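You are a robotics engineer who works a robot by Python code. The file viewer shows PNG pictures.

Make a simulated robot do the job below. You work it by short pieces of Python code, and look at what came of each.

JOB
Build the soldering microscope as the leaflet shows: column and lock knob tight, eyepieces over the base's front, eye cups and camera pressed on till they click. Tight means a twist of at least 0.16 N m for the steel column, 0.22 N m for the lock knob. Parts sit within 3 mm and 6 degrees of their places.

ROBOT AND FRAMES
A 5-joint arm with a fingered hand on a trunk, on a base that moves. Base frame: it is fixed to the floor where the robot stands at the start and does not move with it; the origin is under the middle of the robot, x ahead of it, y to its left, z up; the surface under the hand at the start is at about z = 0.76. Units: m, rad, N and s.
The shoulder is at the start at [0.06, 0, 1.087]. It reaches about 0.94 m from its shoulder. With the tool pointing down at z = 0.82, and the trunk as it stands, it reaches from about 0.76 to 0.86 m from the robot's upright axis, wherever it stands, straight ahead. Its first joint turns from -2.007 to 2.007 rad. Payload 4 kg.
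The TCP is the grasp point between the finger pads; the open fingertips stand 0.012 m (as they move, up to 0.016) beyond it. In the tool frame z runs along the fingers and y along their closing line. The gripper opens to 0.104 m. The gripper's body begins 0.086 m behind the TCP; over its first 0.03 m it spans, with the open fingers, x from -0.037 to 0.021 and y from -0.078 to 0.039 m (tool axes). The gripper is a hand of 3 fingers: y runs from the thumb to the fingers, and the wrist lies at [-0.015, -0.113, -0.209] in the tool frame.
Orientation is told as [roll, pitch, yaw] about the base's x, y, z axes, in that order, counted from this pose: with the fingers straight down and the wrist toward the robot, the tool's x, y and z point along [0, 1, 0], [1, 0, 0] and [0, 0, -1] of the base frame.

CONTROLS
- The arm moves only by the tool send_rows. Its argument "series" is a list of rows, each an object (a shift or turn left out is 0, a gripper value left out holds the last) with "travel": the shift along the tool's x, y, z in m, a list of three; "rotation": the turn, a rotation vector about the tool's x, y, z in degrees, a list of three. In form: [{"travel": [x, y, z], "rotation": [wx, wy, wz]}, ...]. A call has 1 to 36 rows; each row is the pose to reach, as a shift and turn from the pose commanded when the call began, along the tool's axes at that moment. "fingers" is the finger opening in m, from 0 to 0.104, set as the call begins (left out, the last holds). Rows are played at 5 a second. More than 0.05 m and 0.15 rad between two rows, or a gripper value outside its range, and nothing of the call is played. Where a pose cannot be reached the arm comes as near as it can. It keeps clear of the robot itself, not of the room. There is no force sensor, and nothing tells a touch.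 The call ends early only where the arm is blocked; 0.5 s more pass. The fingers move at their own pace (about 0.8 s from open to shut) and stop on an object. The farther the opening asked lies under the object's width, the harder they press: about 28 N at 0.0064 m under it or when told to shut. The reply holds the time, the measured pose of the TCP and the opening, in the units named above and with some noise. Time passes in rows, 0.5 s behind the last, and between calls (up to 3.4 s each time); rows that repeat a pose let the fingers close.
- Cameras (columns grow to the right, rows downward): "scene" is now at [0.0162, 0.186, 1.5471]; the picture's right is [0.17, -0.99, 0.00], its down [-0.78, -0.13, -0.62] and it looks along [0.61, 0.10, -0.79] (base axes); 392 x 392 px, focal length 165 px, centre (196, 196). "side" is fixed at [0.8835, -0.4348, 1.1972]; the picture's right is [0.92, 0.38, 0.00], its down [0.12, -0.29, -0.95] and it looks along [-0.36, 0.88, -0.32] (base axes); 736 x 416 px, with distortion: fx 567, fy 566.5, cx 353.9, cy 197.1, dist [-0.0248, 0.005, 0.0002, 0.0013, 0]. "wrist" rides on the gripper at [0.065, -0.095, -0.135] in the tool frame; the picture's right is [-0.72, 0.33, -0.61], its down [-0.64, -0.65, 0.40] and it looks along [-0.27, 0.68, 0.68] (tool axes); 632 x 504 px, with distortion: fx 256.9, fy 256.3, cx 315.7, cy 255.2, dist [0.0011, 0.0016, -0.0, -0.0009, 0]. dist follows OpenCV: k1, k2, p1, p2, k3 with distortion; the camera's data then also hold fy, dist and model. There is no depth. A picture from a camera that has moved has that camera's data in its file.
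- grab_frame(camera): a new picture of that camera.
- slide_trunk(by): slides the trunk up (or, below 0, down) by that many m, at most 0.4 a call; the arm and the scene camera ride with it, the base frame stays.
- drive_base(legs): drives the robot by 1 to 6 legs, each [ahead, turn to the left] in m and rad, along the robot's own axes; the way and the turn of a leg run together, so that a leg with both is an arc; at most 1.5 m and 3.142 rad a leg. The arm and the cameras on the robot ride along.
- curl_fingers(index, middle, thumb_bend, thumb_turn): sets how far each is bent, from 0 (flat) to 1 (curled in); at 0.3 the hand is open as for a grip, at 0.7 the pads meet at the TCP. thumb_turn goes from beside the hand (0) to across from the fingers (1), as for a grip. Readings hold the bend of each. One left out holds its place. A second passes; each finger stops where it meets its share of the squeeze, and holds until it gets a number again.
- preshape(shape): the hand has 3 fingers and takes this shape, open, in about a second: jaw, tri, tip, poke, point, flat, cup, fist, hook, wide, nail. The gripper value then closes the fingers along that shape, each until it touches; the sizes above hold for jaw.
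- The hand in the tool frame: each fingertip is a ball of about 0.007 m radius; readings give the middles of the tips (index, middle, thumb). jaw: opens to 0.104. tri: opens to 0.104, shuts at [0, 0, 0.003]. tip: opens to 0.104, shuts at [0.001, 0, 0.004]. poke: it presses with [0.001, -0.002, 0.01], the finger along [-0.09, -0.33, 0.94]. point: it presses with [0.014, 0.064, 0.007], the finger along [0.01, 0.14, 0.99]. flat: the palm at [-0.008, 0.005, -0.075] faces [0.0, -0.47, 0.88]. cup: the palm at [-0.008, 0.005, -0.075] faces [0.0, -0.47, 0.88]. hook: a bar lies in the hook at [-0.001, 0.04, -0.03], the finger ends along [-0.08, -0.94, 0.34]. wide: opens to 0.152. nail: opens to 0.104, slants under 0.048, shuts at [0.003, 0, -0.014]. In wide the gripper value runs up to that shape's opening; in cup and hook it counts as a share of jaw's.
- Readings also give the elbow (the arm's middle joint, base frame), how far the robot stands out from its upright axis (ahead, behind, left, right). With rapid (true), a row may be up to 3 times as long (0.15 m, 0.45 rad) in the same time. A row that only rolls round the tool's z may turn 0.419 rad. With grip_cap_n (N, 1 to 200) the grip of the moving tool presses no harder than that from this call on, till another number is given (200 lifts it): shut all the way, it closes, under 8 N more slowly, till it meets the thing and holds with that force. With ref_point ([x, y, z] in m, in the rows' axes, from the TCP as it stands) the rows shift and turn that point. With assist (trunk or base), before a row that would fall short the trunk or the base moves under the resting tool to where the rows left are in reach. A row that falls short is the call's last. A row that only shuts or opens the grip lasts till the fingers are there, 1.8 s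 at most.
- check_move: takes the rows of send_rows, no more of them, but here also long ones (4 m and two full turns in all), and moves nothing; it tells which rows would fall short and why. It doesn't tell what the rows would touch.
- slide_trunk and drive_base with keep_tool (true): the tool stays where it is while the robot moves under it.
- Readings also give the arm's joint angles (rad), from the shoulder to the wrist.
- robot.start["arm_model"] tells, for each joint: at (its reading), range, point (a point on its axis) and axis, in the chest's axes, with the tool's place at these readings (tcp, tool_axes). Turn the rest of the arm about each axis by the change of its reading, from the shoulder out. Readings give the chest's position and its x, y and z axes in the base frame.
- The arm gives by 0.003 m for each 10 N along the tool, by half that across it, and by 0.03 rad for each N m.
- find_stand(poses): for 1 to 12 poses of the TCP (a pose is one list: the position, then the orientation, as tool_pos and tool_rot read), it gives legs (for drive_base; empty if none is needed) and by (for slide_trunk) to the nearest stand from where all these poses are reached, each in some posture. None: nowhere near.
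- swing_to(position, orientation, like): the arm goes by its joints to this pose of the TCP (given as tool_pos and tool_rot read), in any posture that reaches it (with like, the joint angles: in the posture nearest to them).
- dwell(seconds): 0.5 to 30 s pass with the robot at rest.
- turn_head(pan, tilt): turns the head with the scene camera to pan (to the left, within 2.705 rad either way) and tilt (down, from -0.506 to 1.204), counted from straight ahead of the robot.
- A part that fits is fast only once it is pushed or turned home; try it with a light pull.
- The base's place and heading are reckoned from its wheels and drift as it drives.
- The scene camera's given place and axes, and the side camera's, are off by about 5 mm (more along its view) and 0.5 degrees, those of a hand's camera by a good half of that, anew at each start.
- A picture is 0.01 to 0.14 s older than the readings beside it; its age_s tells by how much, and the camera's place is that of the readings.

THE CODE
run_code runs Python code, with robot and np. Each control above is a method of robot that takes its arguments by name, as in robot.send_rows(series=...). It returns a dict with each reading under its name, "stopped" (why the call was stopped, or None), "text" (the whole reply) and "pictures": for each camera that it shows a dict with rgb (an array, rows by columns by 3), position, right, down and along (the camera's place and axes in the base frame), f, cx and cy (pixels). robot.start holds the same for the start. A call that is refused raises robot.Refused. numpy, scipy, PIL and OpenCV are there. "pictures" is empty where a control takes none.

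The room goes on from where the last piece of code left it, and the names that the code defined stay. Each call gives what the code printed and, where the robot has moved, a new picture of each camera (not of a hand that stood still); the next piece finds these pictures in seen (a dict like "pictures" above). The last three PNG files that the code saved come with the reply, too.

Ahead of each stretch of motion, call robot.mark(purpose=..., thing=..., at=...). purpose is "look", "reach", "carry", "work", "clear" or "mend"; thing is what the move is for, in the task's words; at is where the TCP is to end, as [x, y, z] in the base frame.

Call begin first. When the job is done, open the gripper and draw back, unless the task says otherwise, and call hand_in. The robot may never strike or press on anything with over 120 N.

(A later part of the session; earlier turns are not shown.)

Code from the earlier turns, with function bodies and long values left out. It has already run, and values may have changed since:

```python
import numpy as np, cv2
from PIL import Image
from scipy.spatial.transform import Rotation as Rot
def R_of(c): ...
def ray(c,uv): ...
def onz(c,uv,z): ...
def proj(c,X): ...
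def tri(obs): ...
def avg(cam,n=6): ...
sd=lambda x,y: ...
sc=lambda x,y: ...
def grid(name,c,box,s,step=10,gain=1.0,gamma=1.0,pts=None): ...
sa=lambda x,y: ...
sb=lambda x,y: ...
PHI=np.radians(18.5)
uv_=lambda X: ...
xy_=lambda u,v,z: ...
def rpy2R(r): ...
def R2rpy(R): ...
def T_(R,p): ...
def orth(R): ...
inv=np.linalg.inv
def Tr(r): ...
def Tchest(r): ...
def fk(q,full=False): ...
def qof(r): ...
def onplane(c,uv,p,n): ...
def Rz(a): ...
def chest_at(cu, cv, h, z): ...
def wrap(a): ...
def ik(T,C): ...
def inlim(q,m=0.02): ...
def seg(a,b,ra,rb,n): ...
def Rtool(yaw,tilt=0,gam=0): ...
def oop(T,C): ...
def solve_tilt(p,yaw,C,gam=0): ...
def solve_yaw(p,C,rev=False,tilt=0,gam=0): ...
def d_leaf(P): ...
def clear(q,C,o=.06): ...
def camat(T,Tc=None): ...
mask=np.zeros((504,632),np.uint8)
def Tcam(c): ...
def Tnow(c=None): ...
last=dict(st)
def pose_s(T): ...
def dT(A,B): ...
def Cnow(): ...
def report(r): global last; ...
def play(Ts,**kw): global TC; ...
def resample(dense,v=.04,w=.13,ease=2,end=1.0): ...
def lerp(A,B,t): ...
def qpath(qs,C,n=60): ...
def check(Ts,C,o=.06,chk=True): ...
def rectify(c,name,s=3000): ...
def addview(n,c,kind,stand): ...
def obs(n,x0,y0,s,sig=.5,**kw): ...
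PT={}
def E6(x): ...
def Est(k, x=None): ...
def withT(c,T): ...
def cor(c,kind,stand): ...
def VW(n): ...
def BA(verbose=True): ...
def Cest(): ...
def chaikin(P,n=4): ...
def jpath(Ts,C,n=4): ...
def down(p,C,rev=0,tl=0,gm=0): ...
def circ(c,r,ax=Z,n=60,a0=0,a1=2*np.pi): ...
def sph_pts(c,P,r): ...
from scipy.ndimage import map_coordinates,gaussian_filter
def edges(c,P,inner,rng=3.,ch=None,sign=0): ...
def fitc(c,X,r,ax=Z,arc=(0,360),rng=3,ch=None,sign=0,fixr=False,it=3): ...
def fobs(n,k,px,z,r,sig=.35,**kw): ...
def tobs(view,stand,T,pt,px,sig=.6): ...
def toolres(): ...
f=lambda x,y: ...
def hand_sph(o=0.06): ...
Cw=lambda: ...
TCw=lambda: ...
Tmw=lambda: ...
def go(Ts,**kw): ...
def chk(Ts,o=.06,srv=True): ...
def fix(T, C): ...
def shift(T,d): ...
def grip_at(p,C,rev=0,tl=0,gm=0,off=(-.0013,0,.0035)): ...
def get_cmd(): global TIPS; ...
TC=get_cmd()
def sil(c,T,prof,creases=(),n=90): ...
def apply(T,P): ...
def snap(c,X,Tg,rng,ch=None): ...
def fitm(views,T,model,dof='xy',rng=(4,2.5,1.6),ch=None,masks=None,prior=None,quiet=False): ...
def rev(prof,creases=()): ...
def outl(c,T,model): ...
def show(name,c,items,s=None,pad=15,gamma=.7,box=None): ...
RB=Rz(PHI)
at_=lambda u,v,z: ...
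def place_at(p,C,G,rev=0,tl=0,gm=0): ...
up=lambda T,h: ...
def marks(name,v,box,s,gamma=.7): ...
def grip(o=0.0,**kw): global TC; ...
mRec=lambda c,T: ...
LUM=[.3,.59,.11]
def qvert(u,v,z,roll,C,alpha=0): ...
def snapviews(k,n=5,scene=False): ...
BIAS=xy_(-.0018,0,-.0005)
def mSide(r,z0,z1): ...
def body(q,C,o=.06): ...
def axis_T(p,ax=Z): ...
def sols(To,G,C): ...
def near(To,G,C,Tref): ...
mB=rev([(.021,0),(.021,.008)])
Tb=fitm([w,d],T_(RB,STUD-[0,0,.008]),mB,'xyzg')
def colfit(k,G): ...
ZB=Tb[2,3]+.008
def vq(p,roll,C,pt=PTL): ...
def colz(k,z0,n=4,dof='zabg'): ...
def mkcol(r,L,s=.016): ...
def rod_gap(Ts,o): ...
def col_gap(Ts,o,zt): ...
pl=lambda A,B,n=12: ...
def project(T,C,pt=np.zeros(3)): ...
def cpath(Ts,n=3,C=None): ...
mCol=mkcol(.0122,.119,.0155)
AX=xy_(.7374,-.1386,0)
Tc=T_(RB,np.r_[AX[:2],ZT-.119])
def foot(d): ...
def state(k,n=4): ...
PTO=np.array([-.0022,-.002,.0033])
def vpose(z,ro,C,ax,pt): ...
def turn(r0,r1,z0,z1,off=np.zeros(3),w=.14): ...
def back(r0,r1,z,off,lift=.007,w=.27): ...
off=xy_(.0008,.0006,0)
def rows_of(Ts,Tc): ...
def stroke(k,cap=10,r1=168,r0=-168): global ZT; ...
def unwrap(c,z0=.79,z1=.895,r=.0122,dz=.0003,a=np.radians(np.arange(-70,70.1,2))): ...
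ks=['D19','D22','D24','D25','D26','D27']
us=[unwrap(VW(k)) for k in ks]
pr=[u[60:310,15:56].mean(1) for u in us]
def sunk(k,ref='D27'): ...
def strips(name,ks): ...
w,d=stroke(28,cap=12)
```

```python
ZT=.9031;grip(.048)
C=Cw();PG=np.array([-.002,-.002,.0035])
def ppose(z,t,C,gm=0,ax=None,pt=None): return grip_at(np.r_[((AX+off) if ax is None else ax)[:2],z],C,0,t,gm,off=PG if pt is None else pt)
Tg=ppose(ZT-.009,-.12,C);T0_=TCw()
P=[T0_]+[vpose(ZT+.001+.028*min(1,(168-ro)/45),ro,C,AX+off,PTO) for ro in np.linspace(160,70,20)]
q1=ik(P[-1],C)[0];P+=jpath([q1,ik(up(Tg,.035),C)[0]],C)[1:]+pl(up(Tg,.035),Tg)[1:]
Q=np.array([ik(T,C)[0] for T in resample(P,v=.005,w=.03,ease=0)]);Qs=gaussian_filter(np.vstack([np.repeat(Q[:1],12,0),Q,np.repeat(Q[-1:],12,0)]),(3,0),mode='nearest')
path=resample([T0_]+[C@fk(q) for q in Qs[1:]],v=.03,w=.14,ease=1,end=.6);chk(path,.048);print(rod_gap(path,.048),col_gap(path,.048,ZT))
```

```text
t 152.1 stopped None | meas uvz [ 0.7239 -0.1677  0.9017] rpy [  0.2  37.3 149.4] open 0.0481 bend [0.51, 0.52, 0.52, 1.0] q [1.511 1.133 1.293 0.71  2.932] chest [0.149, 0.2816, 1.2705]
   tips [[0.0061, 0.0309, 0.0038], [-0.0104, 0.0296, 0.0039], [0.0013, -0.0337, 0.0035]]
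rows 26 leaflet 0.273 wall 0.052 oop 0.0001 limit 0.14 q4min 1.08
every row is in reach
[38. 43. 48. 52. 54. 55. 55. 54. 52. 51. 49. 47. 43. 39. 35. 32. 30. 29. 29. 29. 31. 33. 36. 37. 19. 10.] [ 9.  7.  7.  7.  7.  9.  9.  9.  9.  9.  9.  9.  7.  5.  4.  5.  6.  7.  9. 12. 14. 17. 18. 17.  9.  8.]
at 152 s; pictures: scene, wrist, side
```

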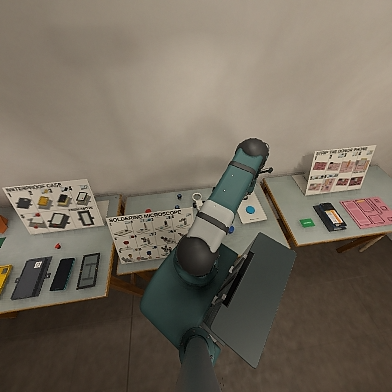

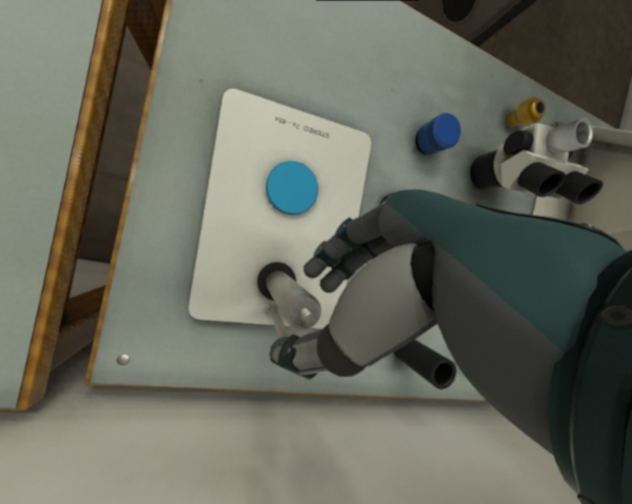

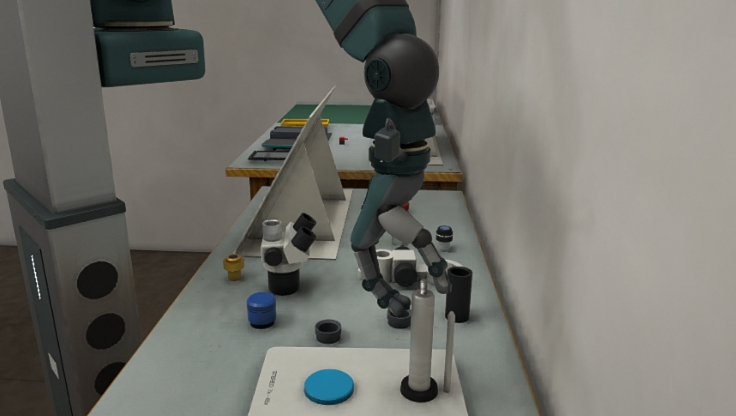

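```python
go(path)
grip(0.0,grip_cap_n=28)
def give():
    qc=ik(TC,Cest())[0];Tm=Tnow();qm=qof(last);print('   give: joints mrad',np.round(1000*(qm-qc),0),'rot',np.round(1000*uv_(Rot.from_matrix(Tm[:3,:3]@TC[:3,:3].T).as_rotvec()),1),'tips',last['fingertips'])
give()
w,d=snapviews(29,12)
go([ppose(ZT-.009,t,C) for t in np.linspace(-.12,.14,6)[1:]]);give()
w,d=snapviews(30,12)
go([ppose(ZT-.009,t,C) for t in np.linspace(.14,.40,6)[1:]]);give()
w,d=state(31,16);sunk('D31','D28');strips('b.png',['D28','D29','D30','D31'])
show('a.png',w,[(T_(RB,np.r_[AX[:2],ZT-.119]),mCol)],box=(180,230,400,400),gamma=.8)
```

```text
t 157.7 stopped None | meas uvz [ 0.7352 -0.1696  0.898 ] rpy [ -6.7   0.2 -34.5] open 0.0475 bend [0.51, 0.52, 0.51, 1.0] q [ 1.529  1.07   1.573 -0.152 -0.197] chest [0.1489, 0.2819, 1.2705]
   cmd uvz [ 0.7353 -0.1678  0.8975] rpy [ -6.9   0.  -34.5] | cmd-want mm 0.2 mrad 0.1 | meas-cmd uvz mm [-0.  -1.9  0.5] rot mrad [ 4.4  0.9 -0. ]
   world uvz [ 0.7412 -0.1391  0.898 ] rpy [ -6.7   0.2 -32.5]
t 159.6 stopped None | meas uvz [ 0.734  -0.1689  0.8967] rpy [ -6.7   0.1 -34.5] open 0.0123 bend [0.67, 0.67, 0.59, 1.0] q [ 1.527  1.068  1.574 -0.154 -0.195] chest [0.1487, 0.282, 1.2705]
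   tips [[0.0051, 0.0105, 0.0036], [-0.0105, 0.0104, 0.0038], [0.0004, -0.0209, 0.0028]]
   give: joints mrad [-1. -0. -3.  5.  3.] rot [ 4.3 -0.  -0.4] tips [[0.0051, 0.0105, 0.0036], [-0.0105, 0.0104, 0.0038], [0.0004, -0.0209, 0.0028]]
t 161.3 stopped None | meas uvz [ 0.7356 -0.1694  0.8987] rpy [  7.9   0.1 -55.1] open 0.011 bend [0.67, 0.67, 0.59, 1.0] q [ 1.553  1.07   1.592 -0.178  0.225] chest [0.1474, 0.2818, 1.2703]
   cmd uvz [ 0.7345 -0.1693  0.8978] rpy [  8.   -0.  -55.5] | cmd-want mm 0.1 mrad 0.4 | meas-cmd uvz mm [ 1.2 -0.1  0.9] rot mrad [0.3 2.5 7. ]
   world uvz [ 0.7416 -0.1389  0.8987] rpy [  7.9   0.1 -53.1]
   give: joints mrad [-1.  1. -5.  5. -5.] rot [0.3 2.5 7. ] tips [[0.0052, 0.0103, 0.004], [-0.0118, 0.0105, 0.0042], [-0.0046, -0.0208, 0.0027]]
t 162.7 stopped None | meas uvz [ 0.7332 -0.1712  0.8989] rpy [ 22.8  -0.4 -73. ] open 0.0111 bend [0.67, 0.67, 0.59, 1.0] q [ 1.571  1.075  1.676 -0.354  0.602] chest [0.1471, 0.2814, 1.2714]
   cmd uvz [ 0.7335 -0.1701  0.898 ] rpy [ 22.9  -0.  -73.4] | cmd-want mm 0.3 mrad 0.5 | meas-cmd uvz mm [-0.3 -1.1  0.9] rot mrad [-6.2  0.6  7.2]
   world uvz [ 0.7393 -0.1407  0.8989] rpy [ 22.8  -0.4 -71. ]
   give: joints mrad [ -0.  -1.  -0.   2. -11.] rot [-6.2  0.6  7.2] tips [[0.0056, 0.01, 0.0039], [-0.0118, 0.0105, 0.0042], [-0.0046, -0.0208, 0.0027]]
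foot px 390.10 -> about 1.2 mm up | boss shift [ 0.1 -0.1  0. ] | grip point vs axis [ 0.3  4.2 -8.2]
D31 sunk vs D28 0.30 mm 0.43
a.png box (180, 230, 400, 400) s 4
at 163 s; pictures: scene, wrist, side, b.png, a.png
```

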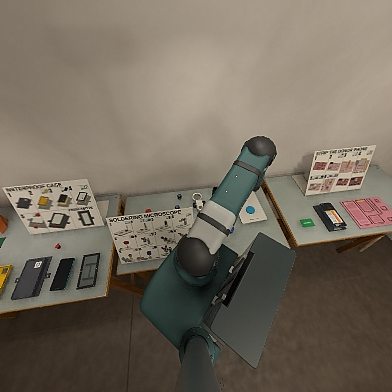

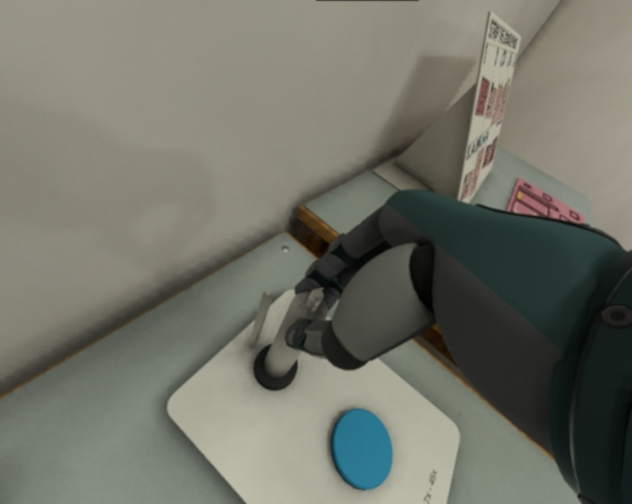

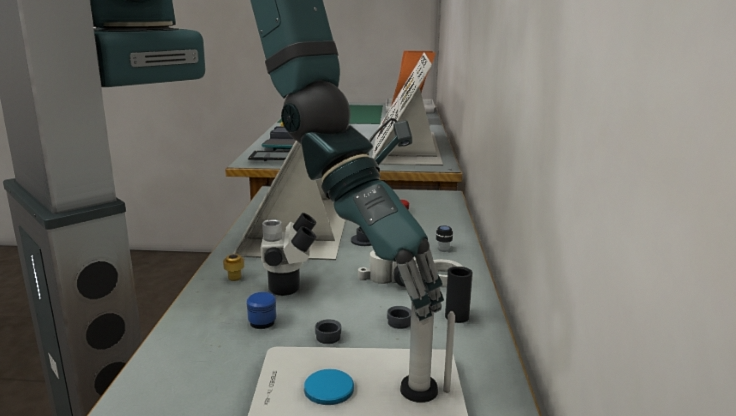

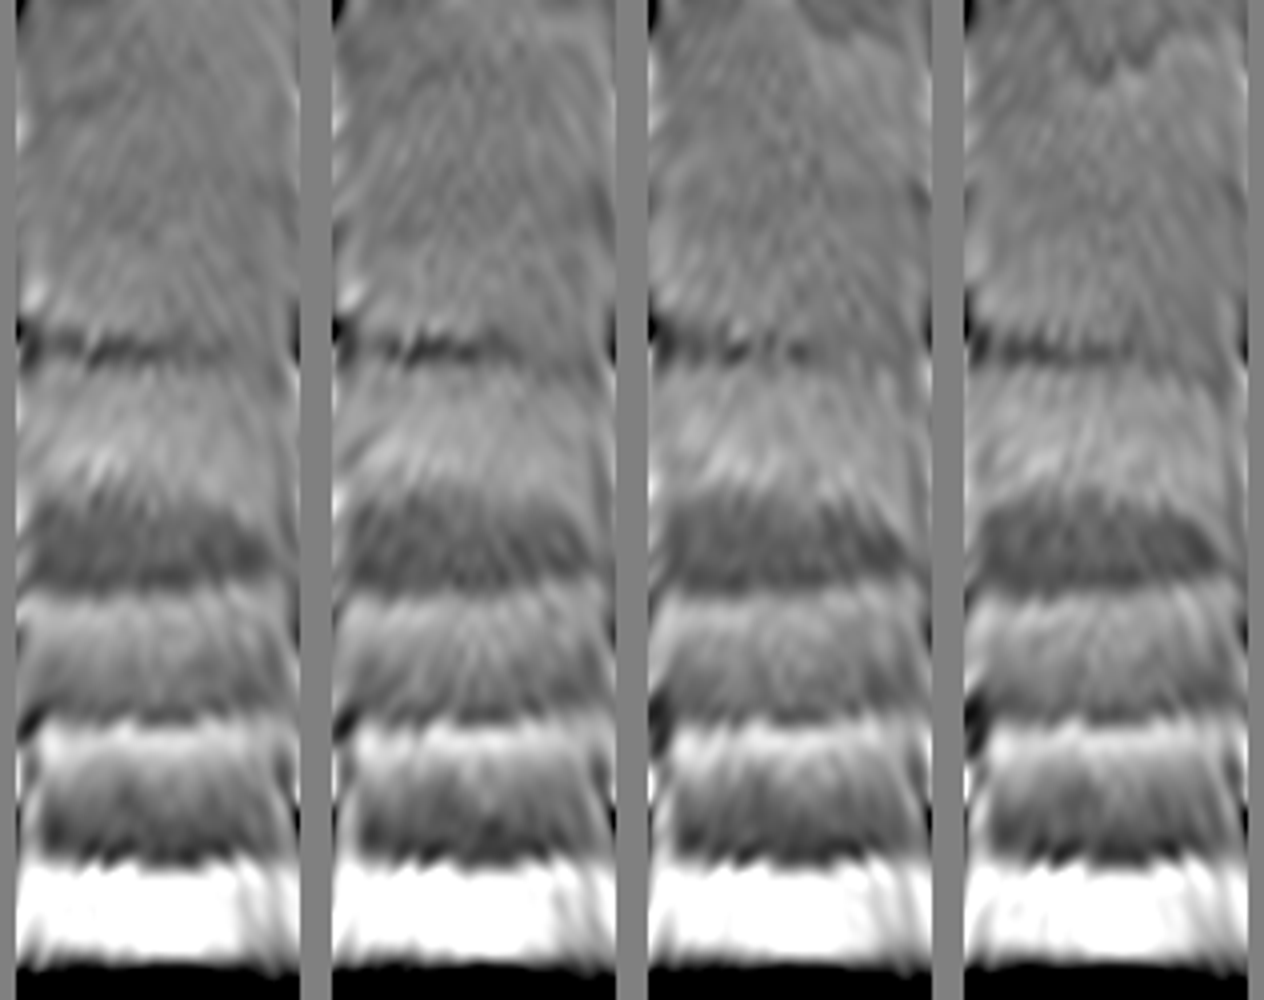

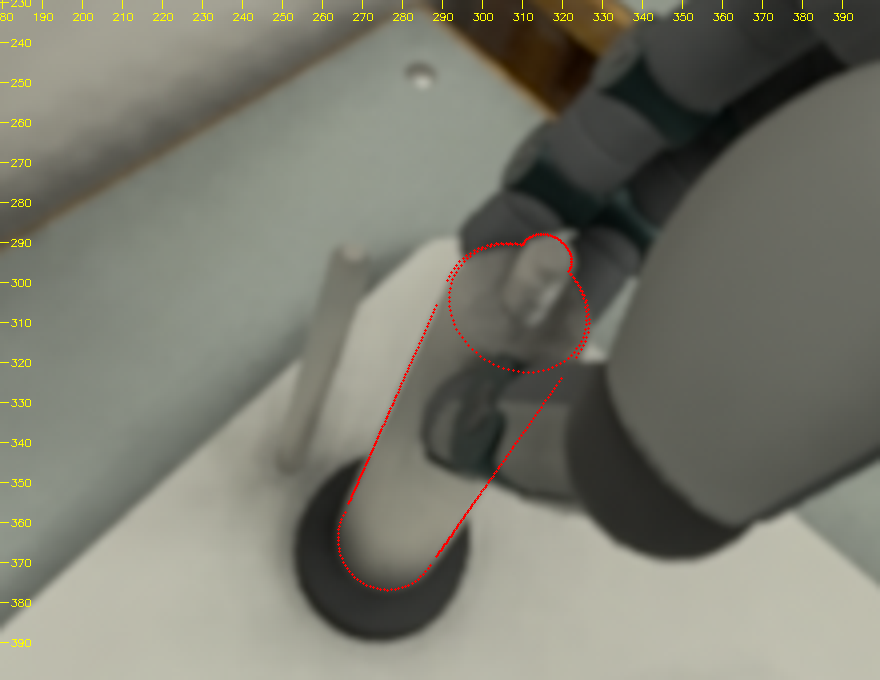

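```python
Tb_=Tnow();qb_=qof(last);grip(.05);Ta_=Tnow()
print('spring-back rot mrad',np.round(1000*uv_(Rot.from_matrix(Ta_[:3,:3]@Tb_[:3,:3].T).as_rotvec()),1),'mm',np.round(1000*uv_(Ta_[:3,3]-Tb_[:3,3]),1),qof(last)-qb_)
w,d=snapviews(32,16)
def sunk(k,ref='D27'):
    a=unwrap(VW(ref))[175:325,15:56].mean(1);b=unwrap(VW(k))[175:325,15:56].mean(1)
    sh=np.arange(-4,8,.05);cc=[np.corrcoef(a[10:-12],np.interp(np.arange(10,len(a)-12)+s,np.arange(len(b)),b))[0,1] for s in sh];print(k,'sunk vs',ref,'%.2f mm'%(sh[np.argmax(cc)]*.3),np.max(cc).round(2))
for k in ('D26','D28','D29','D30','D31','D32'): sunk(k)
# wrist-picture anchor of the hand, to see the true spring-back
for k in ('W31','W32'): _=fitm([VW(k)],Tb,mB,'xyg')
```

```text
t 163.9 stopped None | meas uvz [ 0.7332 -0.1712  0.8987] rpy [ 23.1  -0.2 -73.4] open 0.0496 bend [0.51, 0.5, 0.52, 1.0] q [ 1.573  1.075  1.676 -0.358  0.613] chest [0.1469, 0.2815, 1.2714]
   tips [[0.0049, 0.0324, 0.004], [-0.0107, 0.033, 0.0044], [0.0002, -0.032, 0.0033]]
spring-back rot mrad [ 3.7 -5.5 -7.3] mm [-0.  -0.1 -0.1] [ 0.002  0.     0.    -0.004  0.011]
D26 sunk vs D27 -1.11 mm 0.97
D28 sunk vs D27 0.30 mm 0.99
D29 sunk vs D27 0.31 mm 0.99
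D30 sunk vs D27 0.30 mm 0.99
D31 sunk vs D27 0.30 mm 0.99
D32 sunk vs D27 0.33 mm 0.99
fit xyg moved [0.5 0.8] bias [0.19] med res 0.17 n [89] -> uvz [ 0.7374 -0.138   0.7765] axis [0. 0. 1.]
fit xyg moved [0.3 0.7] bias [0.25] med res 0.16 n [79] -> uvz [ 0.7373 -0.1381  0.7765] axis [0. 0. 1.]
at 164 s; pictures: scene, wrist, side
```

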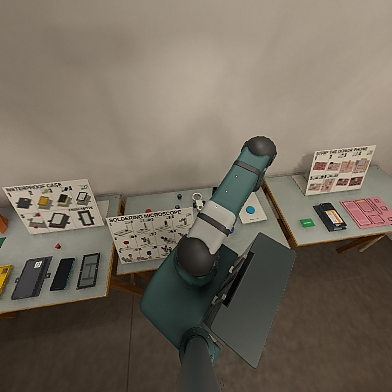

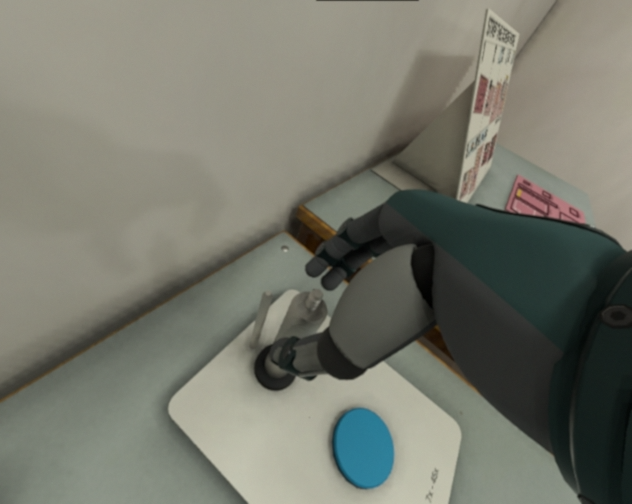

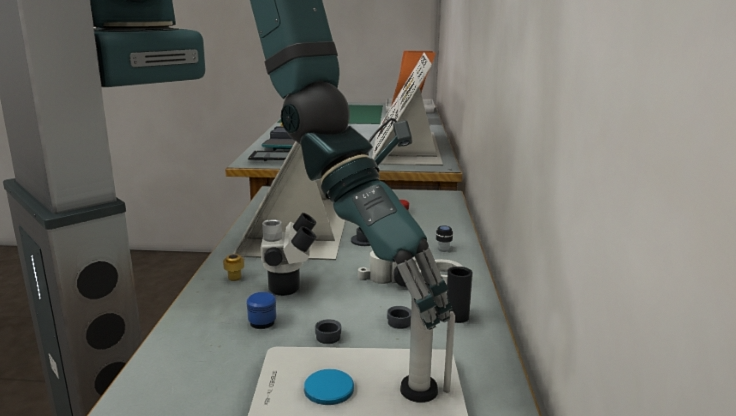

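```python
mSl=rev([(.0175,0),(.0175,.074)])
Ts=fitm([VW('D'),VW('W0'),VW('W23') if False else VW('W20')],T_(RB,PT['sleeve']-[0,0,.074]),mSl,'xyzg',ch=LUM)
for v in ('D','W0','W22','W24'):
    try: X,r,e,E=fitc(VW(v),Ts[:3,3]+[0,0,.074],.013,rng=2,ch=LUM,sign=1);print(v,uv_(X),r,e)
    except Exception as ex: print(v,ex)
C=Cw();ps=Ts[:3,3]+[0,0,.074-.009]
Tg=grip_at(ps,C,0,.25,0,off=PG);print(pose_s(Tg),clear(ik(Tg,C)[0],C,.056))
G=inv(Tg)@Ts;Tf=sols(axis_T(np.r_[AX[:2],ZB]),G,C)[0][0];print(pose_s(Tf),rod_gap([Tf],.035),rod_gap([Tf],.048),col_gap([Tf],.035,ZT))
T0_=TCw();Tpre=up(Tg,.04)
path=resample(jpath([T0_,up(T0_,.065),up(Tg,.14),shift(Tpre,-BIAS)],C),end=.7);chk(path,.056);print(rod_gap(path,.056),col_gap(path,.056,ZT))
show('a.png',VW('D'),[(Ts,mSl)]);show('b.png',VW('W0'),[(Ts,mSl)])
```

```text
fit xyzg moved [-0.1 -0.3  0.4] bias [0.19 0.03 0.17] med res 0.05 n [185, 192, 121] -> uvz [0.8025 0.0634 0.7599] axis [0. 0. 1.]
D [0.8042 0.0661 0.8339] 0.015620785453311864 0.0004419273470016999
W0 [0.8014 0.0628 0.8339] 0.012436190711952051 0.000237310359779426
W22 [0.8018 0.0616 0.8339] 0.012405869892229261 0.00021028830460399946
W24 [0.8015 0.0637 0.8339] 0.012443571981462285 0.00023333129034706218
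uvz [0.8047 0.0629 0.8287] rpy [ 14.3   0.  -42.3] (np.float64(0.14592183805949854), np.float64(0.027054080867529817))
uvz [ 0.7393 -0.1399  0.8534] rpy [ 14.3   0.  -61.8] [14.] [18.] [2.]
rows 11 leaflet 0.159 wall 0.023 oop 0.0002 limit 0.38 q4min 1.69
every row is in reach
[ 38.  58.  64.  74.  96. 125. 155. 167. 156. 150. 148.] [ 13.  25.  30.  52.  85. 118. 149. 162. 155. 151. 149.]
a.png box (429, 251, 486, 337) s 10
b.png box (63, 70, 129, 162) s 9
at 164 s; pictures: scene, wrist, side, a.png, b.png
```

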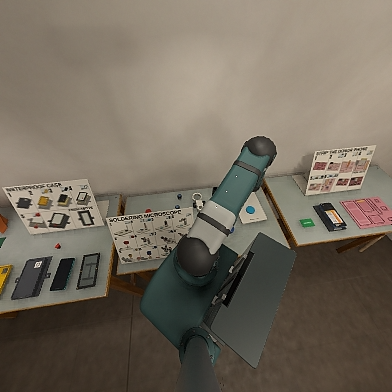

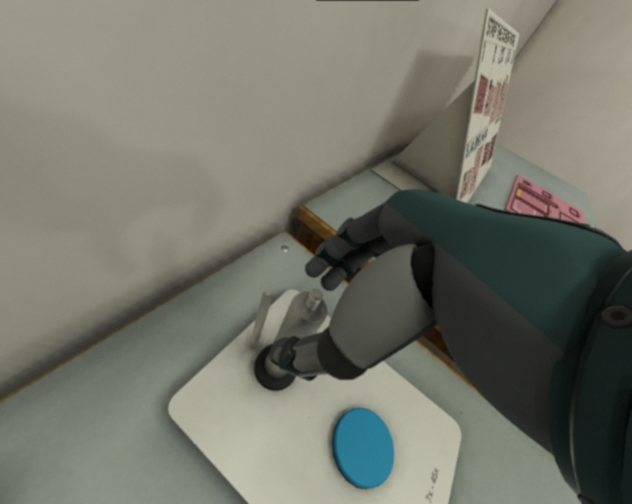

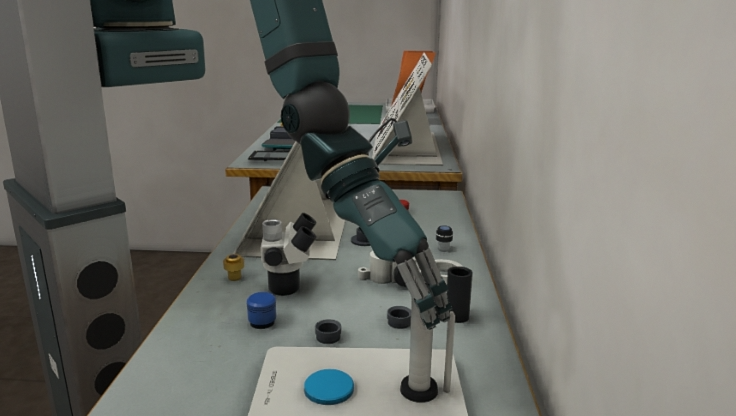

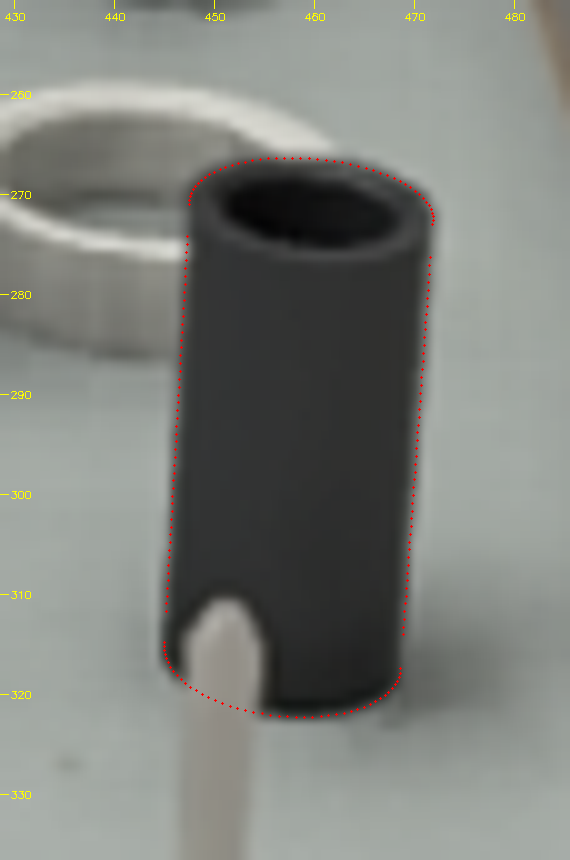

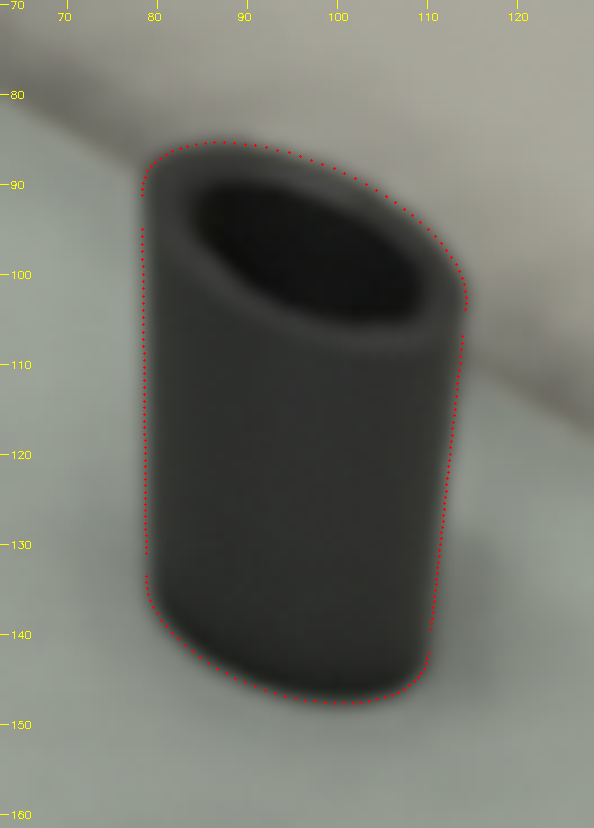

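```python
BIAS=xy_(-.0012,-.0005,0)
Tg=grip_at(Ts[:3,3]+[0,0,.074-.007],C,0,.25,0,off=PG);Tg2=shift(Tg,-BIAS)
path=resample(jpath([T0_,up(T0_,.065),up(Tg2,.13),up(Tg2,.04),Tg2],C),end=.5);chk(path,.056)
robot.mark(purpose='reach',thing='sleeve',at=Tg[:3,3].tolist())
go(path,fingers=.056);print('sleeve in tool',apply(inv(Tmw()),Ts[:3,3]+[0,0,.067]))
w,d=snapviews(33,4)
grip(0.0,grip_cap_n=14)
w,d=snapviews(34,4)
T34=fitm([w,d],Ts,mSl,'xyabg',ch=LUM);print(inv(Tmw())@T34)
show('a.png',w,[(T34,mSl)],pad=40,gamma=.6);show('b.png',d,[(T34,mSl)],pad=30,gamma=.6)
```

```text
rows 13 leaflet 0.147 wall 0.024 oop 0.0002 limit 0.38 q4min 1.69
every row is in reach
t 166.9 stopped None | meas uvz [0.8076 0.0296 0.8298] rpy [ 14.4   0.2 -44.1] open 0.0555 bend [0.48, 0.48, 0.5, 1.0] q [ 1.222  1.187  1.7   -0.429  0.403] chest [0.147, 0.2814, 1.2714]
   cmd uvz [0.807  0.0306 0.8308] rpy [ 14.4   0.  -44.3] | cmd-want mm 0.2 mrad 0.2 | meas-cmd uvz mm [ 0.6 -1.  -1. ] rot mrad [2.6 2.3 3.1]
   world uvz [0.8066 0.0626 0.8298] rpy [ 14.4   0.2 -42.1]
sleeve in tool [-0.0028 -0.0036  0.0023]
t 168.7 stopped None | meas uvz [0.8077 0.0294 0.8301] rpy [ 14.4   0.2 -44.1] open 0.0287 bend [0.6, 0.6, 0.57, 1.0] q [ 1.222  1.187  1.702 -0.429  0.403] chest [0.147, 0.2815, 1.2714]
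   tips [[0.0061, 0.0191, 0.0041], [-0.0105, 0.0196, 0.0031], [-0.0009, -0.0239, 0.0031]]
fit xyabg moved [ 0.8  0.5 22.9  8.3] bias [-0.1  0.2] med res 0.20 n [123, 181] -> uvz [0.8033 0.0639 0.7599] axis [ 0.008 -0.023  1.   ]
[[ 0.6482  0.7235  0.2374 -0.0185]
 [ 0.7417 -0.6705  0.0183 -0.0033]
 [ 0.1724  0.1642 -0.9712  0.0678]
 [ 0.      0.      0.      1.    ]]
a.png box (214, 242, 375, 403) s 5
b.png box (415, 236, 502, 352) s 7
at 169 s; pictures: scene, wrist, side, a.png, b.png
```

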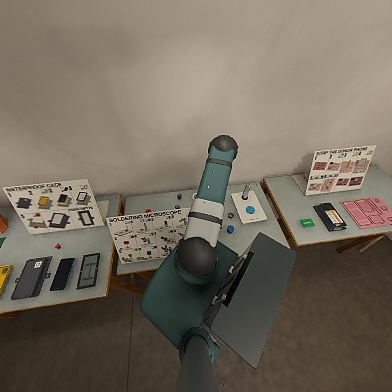

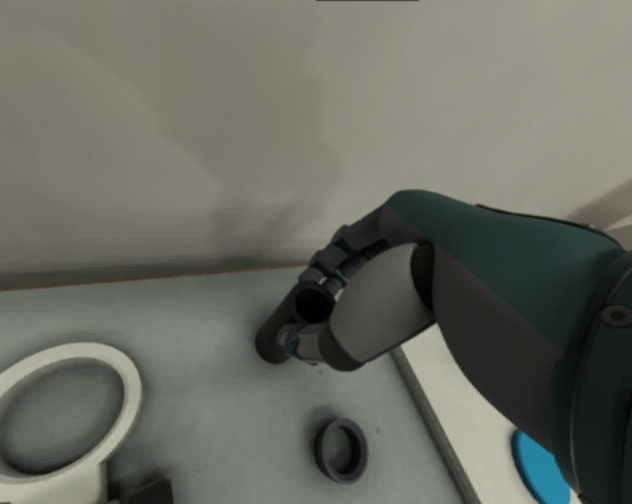

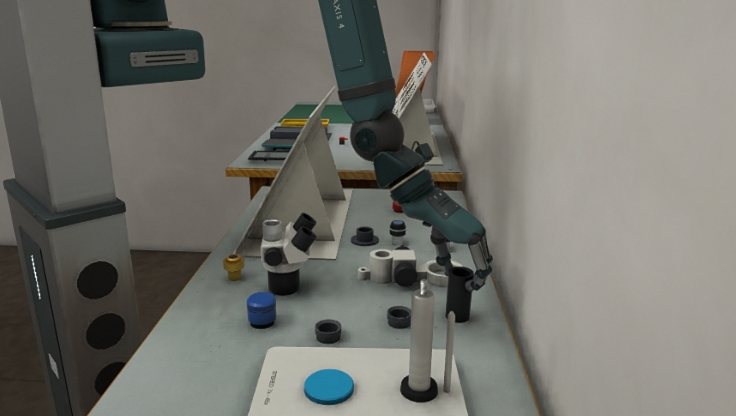

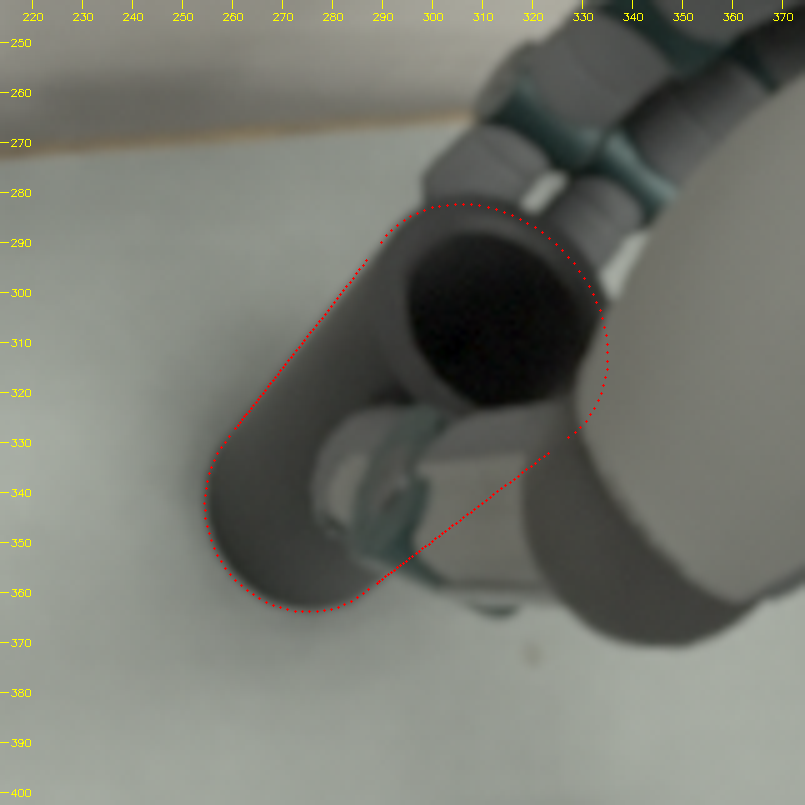

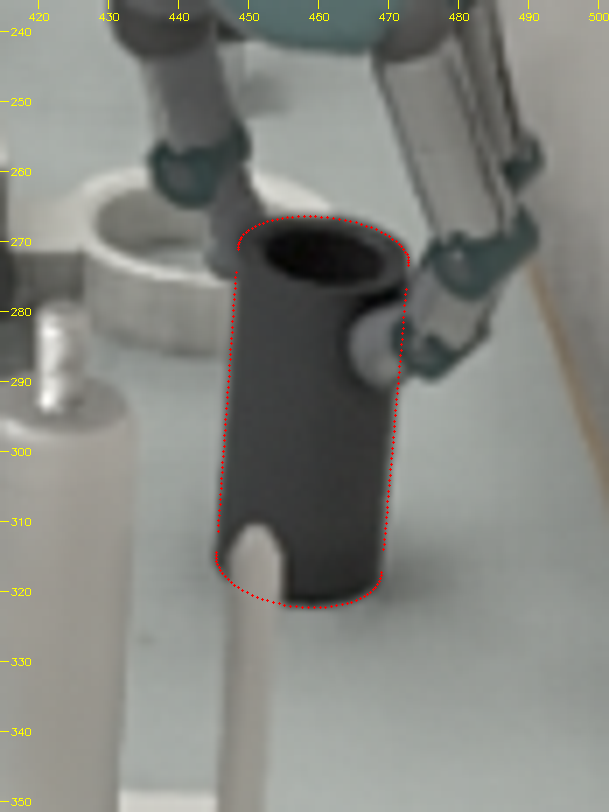

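```python
G=inv(Tmw())@T34;C=Cw();T0_=TCw()
Ta=sols(axis_T(np.r_[AX[:2],ZT+.008]),G,C)[0][0];Ta2=shift(Ta,-BIAS)
robot.mark(purpose='carry',thing='sleeve',at=up(Ta,-.126)[:3,3].tolist())
path=resample(jpath([T0_,up(T0_,.05),up(T0_,.17),up(Ta2,.075),Ta2],C),end=.45);chk(path,.035,False)
print(np.round([uv_((T@G)[:3,3]) for T in path],3).tolist())
go(path)
w,d=snapviews(35,5)
mSl=rev([(.0175,0),(.0175,.074)],creases=[(.0126,.074)])
T35=fitm([w,d],Tmw()@G,mSl,'xyzabg',ch=LUM);print(inv(Tmw())@T35)
Tb35=fitm([w,d],Tb,mB,'xyzg');Tc35=fitm([w,d],T_(RB,np.r_[AX[:2],ZB]),mSide(.0121,.012,.11),'xyg')
print('mouth vs column',np.round(1000*uv_(T35[:3,3]-Tc35[:3,3]),1),'vs boss',np.round(1000*uv_(T35[:3,3]-Tb35[:3,3]),1))
show('a.png',w,[(T35,mSl),(Tc35,mCol)],pad=20,gamma=.6);show('b.png',d,[(T35,mSl),(Tc35,mCol)],box=(390,200,470,330),gamma=.6)
```

```text
rows 14 leaflet 0.151 wall 0.026 oop 0.0001 limit 0.40 q4min 1.72
[[0.803, 0.065, 0.773], [0.804, 0.064, 0.799], [0.806, 0.064, 0.838], [0.807, 0.063, 0.876], [0.804, 0.049, 0.912], [0.797, 0.019, 0.935], [0.788, -0.015, 0.95], [0.778, -0.051, 0.96], [0.764, -0.086, 0.968], [0.75, -0.119, 0.969], [0.74, -0.138, 0.954], [0.74, -0.139, 0.932], [0.739, -0.138, 0.918], [0.739, -0.138, 0.911]]
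t 171.9 stopped None | meas uvz [ 0.7361 -0.1694  0.9815] rpy [ 13.8  -1.  -62.4] open 0.0272 bend [0.61, 0.6, 0.57, 1.0] q [ 1.56   0.869  1.719 -0.145  0.375] chest [0.1472, 0.2815, 1.2714]
   cmd uvz [ 0.7354 -0.1694  0.9814] rpy [ 13.8  -1.  -62.6] | cmd-want mm 0.1 mrad 0.3 | meas-cmd uvz mm [ 0.7 -0.   0.1] rot mrad [-0.1  0.5  2.9]
   world uvz [ 0.7421 -0.1388  0.9815] rpy [ 13.8  -1.  -60.4]
fit xyzabg moved [ 0.6 -0.6 -1.5 23.4 -0.7] bias [-0.01  0.37] med res 0.18 n [207, 219] -> uvz [ 0.74   -0.1385  0.9098] axis [-0.001 -0.024  1.   ]
[[ 0.6467  0.7287  0.2254 -0.0186]
 [ 0.7415 -0.6699  0.0382 -0.0026]
 [ 0.1788  0.1424 -0.9735  0.0693]
 [ 0.      0.      0.      1.    ]]
fit xyzg moved [ 1.   2.4 -1.6] bias [0.16 0.23] med res 0.18 n [94, 94] -> uvz [ 0.738  -0.1364  0.7749] axis [0. 0. 1.]
fit xyg moved [0.6 2.5] bias [0.35 0.35] med res 0.15 n [123, 130] -> uvz [ 0.738  -0.1361  0.7845] axis [0. 0. 1.]
mouth vs column [  2.1  -2.4 125.3] vs boss [  2.1  -2.1 134.8]
a.png box (210, 261, 355, 408) s 6
b.png box (390, 200, 470, 330) s 6
at 172 s; pictures: scene, wrist, side, a.png, b.png
```

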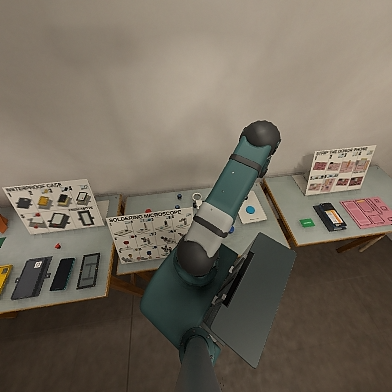

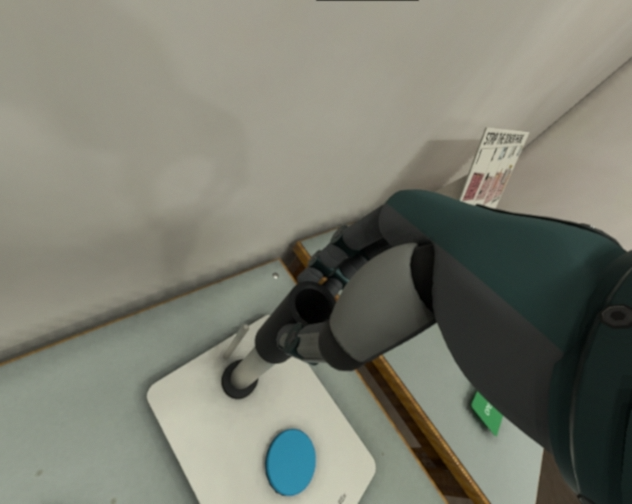

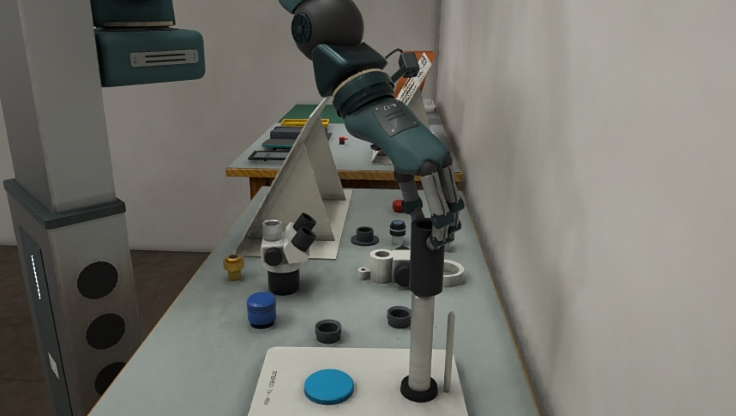

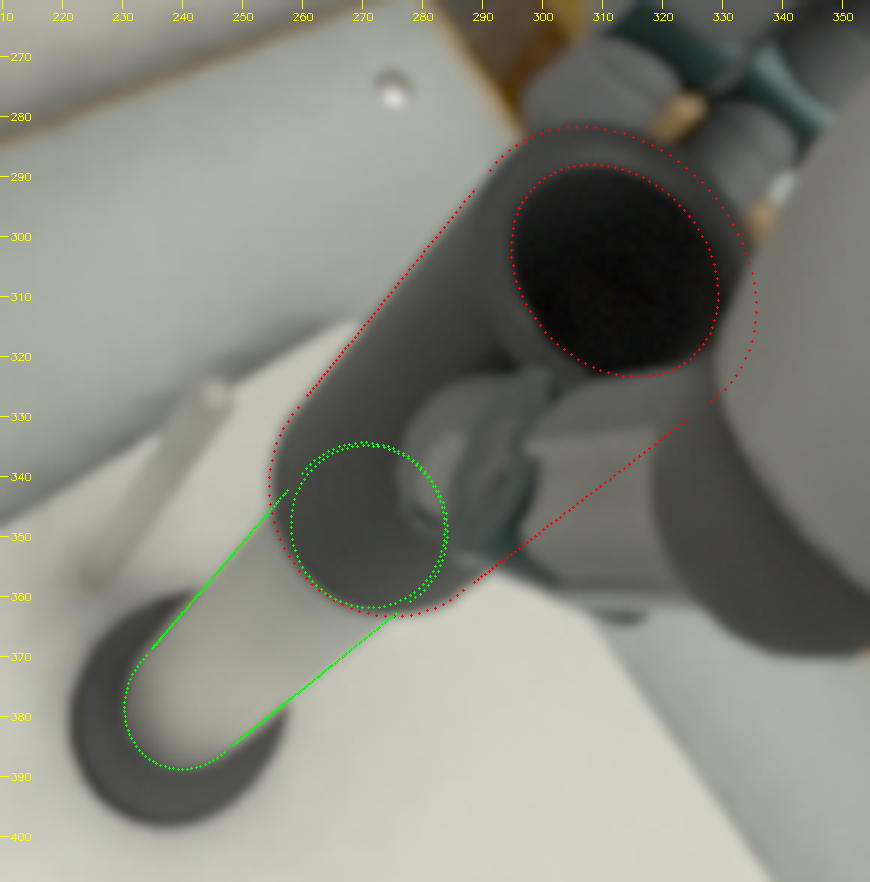

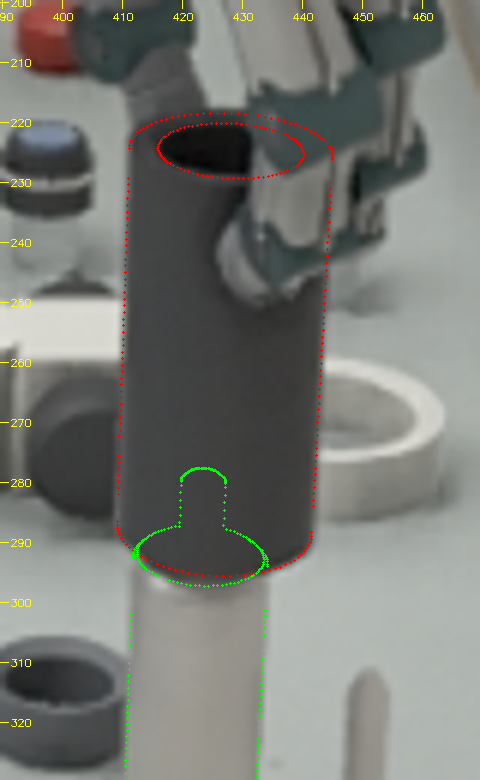

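```python
def poly_pts(P,step=.003,closed=True):
    P=np.array(P,float);out=[]
    for a,b in zip(P,np.roll(P,-1,0) if closed else P[1:]):
        L=np.linalg.norm(b-a);n=max(1,int(L/step));out+=[np.r_[a+(b-a)*(i+.5)/n,(b-a)/L] for i in range(n)]
    return np.array(out)
def rrect(x0,x1,hw,r,z=0):
    P=[]
    for cx,cy,a in ((x1-r,hw-r,0),(x0+r,hw-r,90),(x0+r,-hw+r,180),(x1-r,-hw+r,270)):
        P+=[[cx+r*np.cos(t),cy+r*np.sin(t),z] for t in np.radians(np.linspace(a,a+90,5))]
    return poly_pts(P,.004)
w0=VW('W22');ZBT=.7768
for px in [(224,99),(365,143),(188,322)]: print(uv_(onz(w0,px,ZBT)))
yb=np.arctan2(*(uv_(AX)-uv_(PT['rec']))[[1,0]]);TB=T_(Rz(PHI+yb),np.r_[AX[:2],ZBT]);print(np.degrees(yb))
def hm(E):  # not hidden by the hand
    x=np.clip(E[:,0].astype(int),0,631);y=np.clip(E[:,1].astype(int),0,503);return HM[y,x]==0
HM=cv2.dilate(mask,np.ones((7,7),np.uint8));cv2.fillPoly(HM,[np.array([(265,330),(290,280),(310,240),(400,200),(400,380),(300,400)])],1)
dims=np.array([-.18,.045,.075])
vs=[VW(k) for k in ('W0','W6','W20','W22','W23','W31')]+[VW('D')]
for rg in (8,4,2.5,2):
    dat=[]
    for c in vs:
        M=rrect(*dims,.01);X=apply(TB,M[:,:3]);E,n,ok,wt=snap(c,X,M[:,3:]@TB[:3,:3].T,rg,LUM)
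        if c['rgb'].shape[1]==632: ok&=hm(E)
        nrm=np.cross(M[:,3:],[0,0,1])@TB[:3,:3].T;ok&=((c['position']-X)*nrm).sum(1)<0
        Y=apply(inv(TB),np.array([onz(c,e,ZBT) for e in E[ok]]));Mo=M[ok]
        dat.append(np.c_[Y[:,:2],Mo[:,3:5]])
    dat=np.vstack(dat);sel={'x0':dat[:,3]<-.999,'x1':dat[:,3]>.999,'L':dat[:,2]<-.999,'R':dat[:,2]>.999}
    vals={k:(np.median(dat[s,0 if k[0]=='x' else 1]),s.sum(),np.polyfit(dat[s,1 if k[0]=='x' else 0],dat[s,0 if k[0]=='x' else 1],1)[0]) for k,s in sel.items() if s.sum()>3}
    print({k:np.round(v,4).tolist() for k,v in vals.items()});dims=np.array([vals['x0'][0],vals['x1'][0],(vals['L'][0]-vals['R'][0])/2])
mBase=lambda c,T:rrect(*dims,.01)
show('a.png',VW('W22'),[(TB,mBase)]);show('b.png',VW('W6'),[(TB,mBase)])
```

```text
[ 0.5521 -0.2293  0.7768]
[ 0.5434 -0.0629  0.7768]
[ 0.7887 -0.2201  0.7768]
2.162243012538609
{'x0': [-0.1763, 58.0, 0.1263], 'x1': [0.0503, 142.0, -0.0013], 'L': [0.0851, 70.0, 0.0046], 'R': [-0.0854, 69.0, 0.0045]}
{'x0': [-0.1759, 78.0, 0.022], 'x1': [0.0503, 165.0, 0.001], 'L': [0.0852, 195.0, 0.0029], 'R': [-0.0852, 185.0, 0.0021]}
{'x0': [-0.1767, 78.0, -0.027], 'x1': [0.0502, 163.0, 0.002], 'L': [0.0854, 195.0, 0.0033], 'R': [-0.0854, 185.0, 0.0022]}
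{'x0': [-0.177, 81.0, -0.0119], 'x1': [0.0502, 162.0, 0.0029], 'L': [0.0854, 195.0, 0.0033], 'R': [-0.0854, 185.0, 0.002]}
a.png box (172, 97, 378, 347) s 3
b.png box (83, 128, 383, 504) s 2
at 172 s; pictures: a.png, b.png
```

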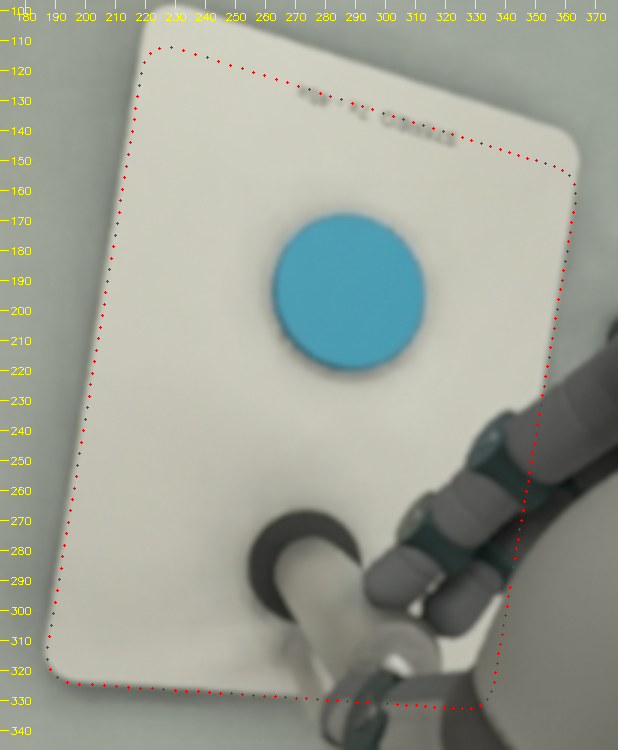

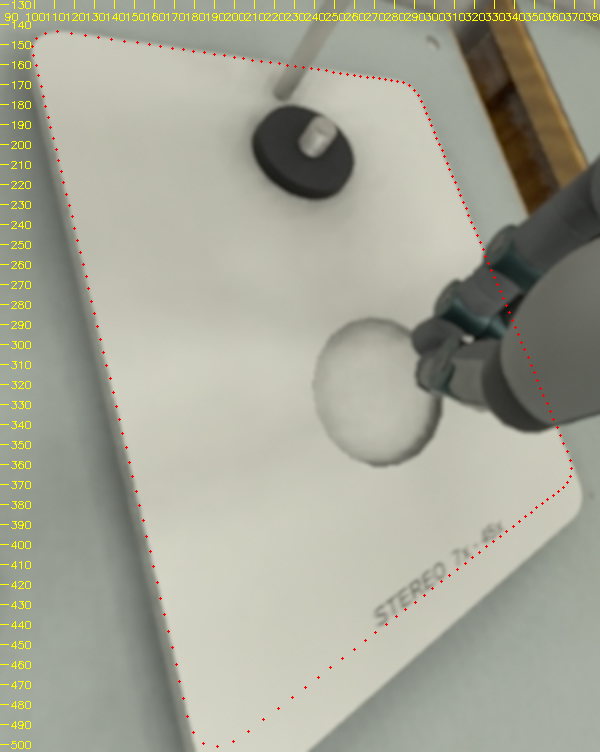

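```python
dims=np.array([-.190,.0502,.0853]);TB=T_(Rz(PHI+np.radians(2.3)),np.r_[AX[:2],ZBT])
mBase=lambda c,T:rrect(*dims,.012)
def sub(model,Tl):
    def m(c,T):
        M=model(c,T@Tl);return np.hstack([apply(Tl,M[:,:3]),M[:,3:]@Tl[:3,:3].T])
    return m
def union(*ms): return lambda c,T:np.vstack([m(c,T) for m in ms])
tl_=lambda x,y,z:T_(np.eye(3),[x,y,z])
mRod=sub(mSide(.0037,.005,.09),tl_(.0325,0,0));mPl=sub(rev([(.0288,.0),(.0288,.0055),(.028,.0065)]),tl_(-.105,0,0))
mFix=union(mBase,mB,mRod,mPl,mSide(.0122,.02,.11))
for k in ('D32',): _=fitm([VW(k)],TB,mFix,'xyzg',ch=LUM)
def anchor(c,T,model,mask=hm,prior=(.003,.003,.003,.006,.006,.006),rng=(4,2.5,1.6),quiet=False,ch=LUM):
    """shift and turn the wrist camera so that the fixed model lies on the picture"""
    P=T_(T[:3,:3],apply(Tcam(c),[0,0,.17]));Tl=inv(P)@T
    P2=fitm([c],P,sub(model,Tl),'xyzabc',rng=rng,ch=ch,masks=[mask],prior=np.array(prior)/2,quiet=quiet)
    E=P@inv(P2);return withT(c,E@Tcam(c)),E
w=VW('W35');d=VW('D35');w2,E=anchor(w,TB,mFix);Tt=E@Tmw();print('true-tool minus reading',np.round(1000*uv_(Tt[:3,3]-Tmw()[:3,3]),1))
T35=fitm([w2,d],Tt@G,mSl,'xyzabg',ch=LUM);print(inv(Tt)@T35,'mouth vs axis',np.round(1000*uv_(T35[:3,3]-np.r_[AX[:2],ZT]),1))
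show('a.png',w2,[(TB,mFix),(T35,mSl)],gamma=.7);show('b.png',d,[(TB,mFix),(T35,mSl)],box=(240,200,480,416))
```

```text
fit xyzg moved [ 0.   0.1 -0.1] bias [0.08] med res 0.12 n [533] -> uvz [ 0.7374 -0.1385  0.7767] axis [0. 0. 1.]
Traceback (most recent call last):
  File "code64", line 18, in <module>
    w=VW('W35');d=VW('D35');w2,E=anchor(w,TB,mFix);Tt=E@Tmw();print('true-tool minus reading',np.round(1000*uv_(Tt[:3,3]-Tmw()[:3,3]),1))
                                 ~~~~~~^^^^^^^^^^^
  File "code64", line 16, in anchor
    P2=fitm([c],P,sub(model,Tl),'xyzabc',rng=rng,ch=ch,masks=[mask],prior=np.array(prior)/2,quiet=quiet)
  File "code25", line 63, in fitm
    s=least_squares(f,x,loss='cauchy',f_scale=.5,x_scale=np.r_[[1e-3]*len(idx),[1]*len(views)]);x=s.x
  File "code25", line 62, in f
    return np.concatenate(r+[x[len(idx):]*(1 if 'g' in dof else 100),x[:len(idx)]/(np.array(prior) if prior else 1)])
                                                                                                      ^^^^^
ValueError: The truth value of an array with more than one element is ambiguous. Use a.any() or a.all()
at 172 s; pictures: none, as the robot has not moved
```

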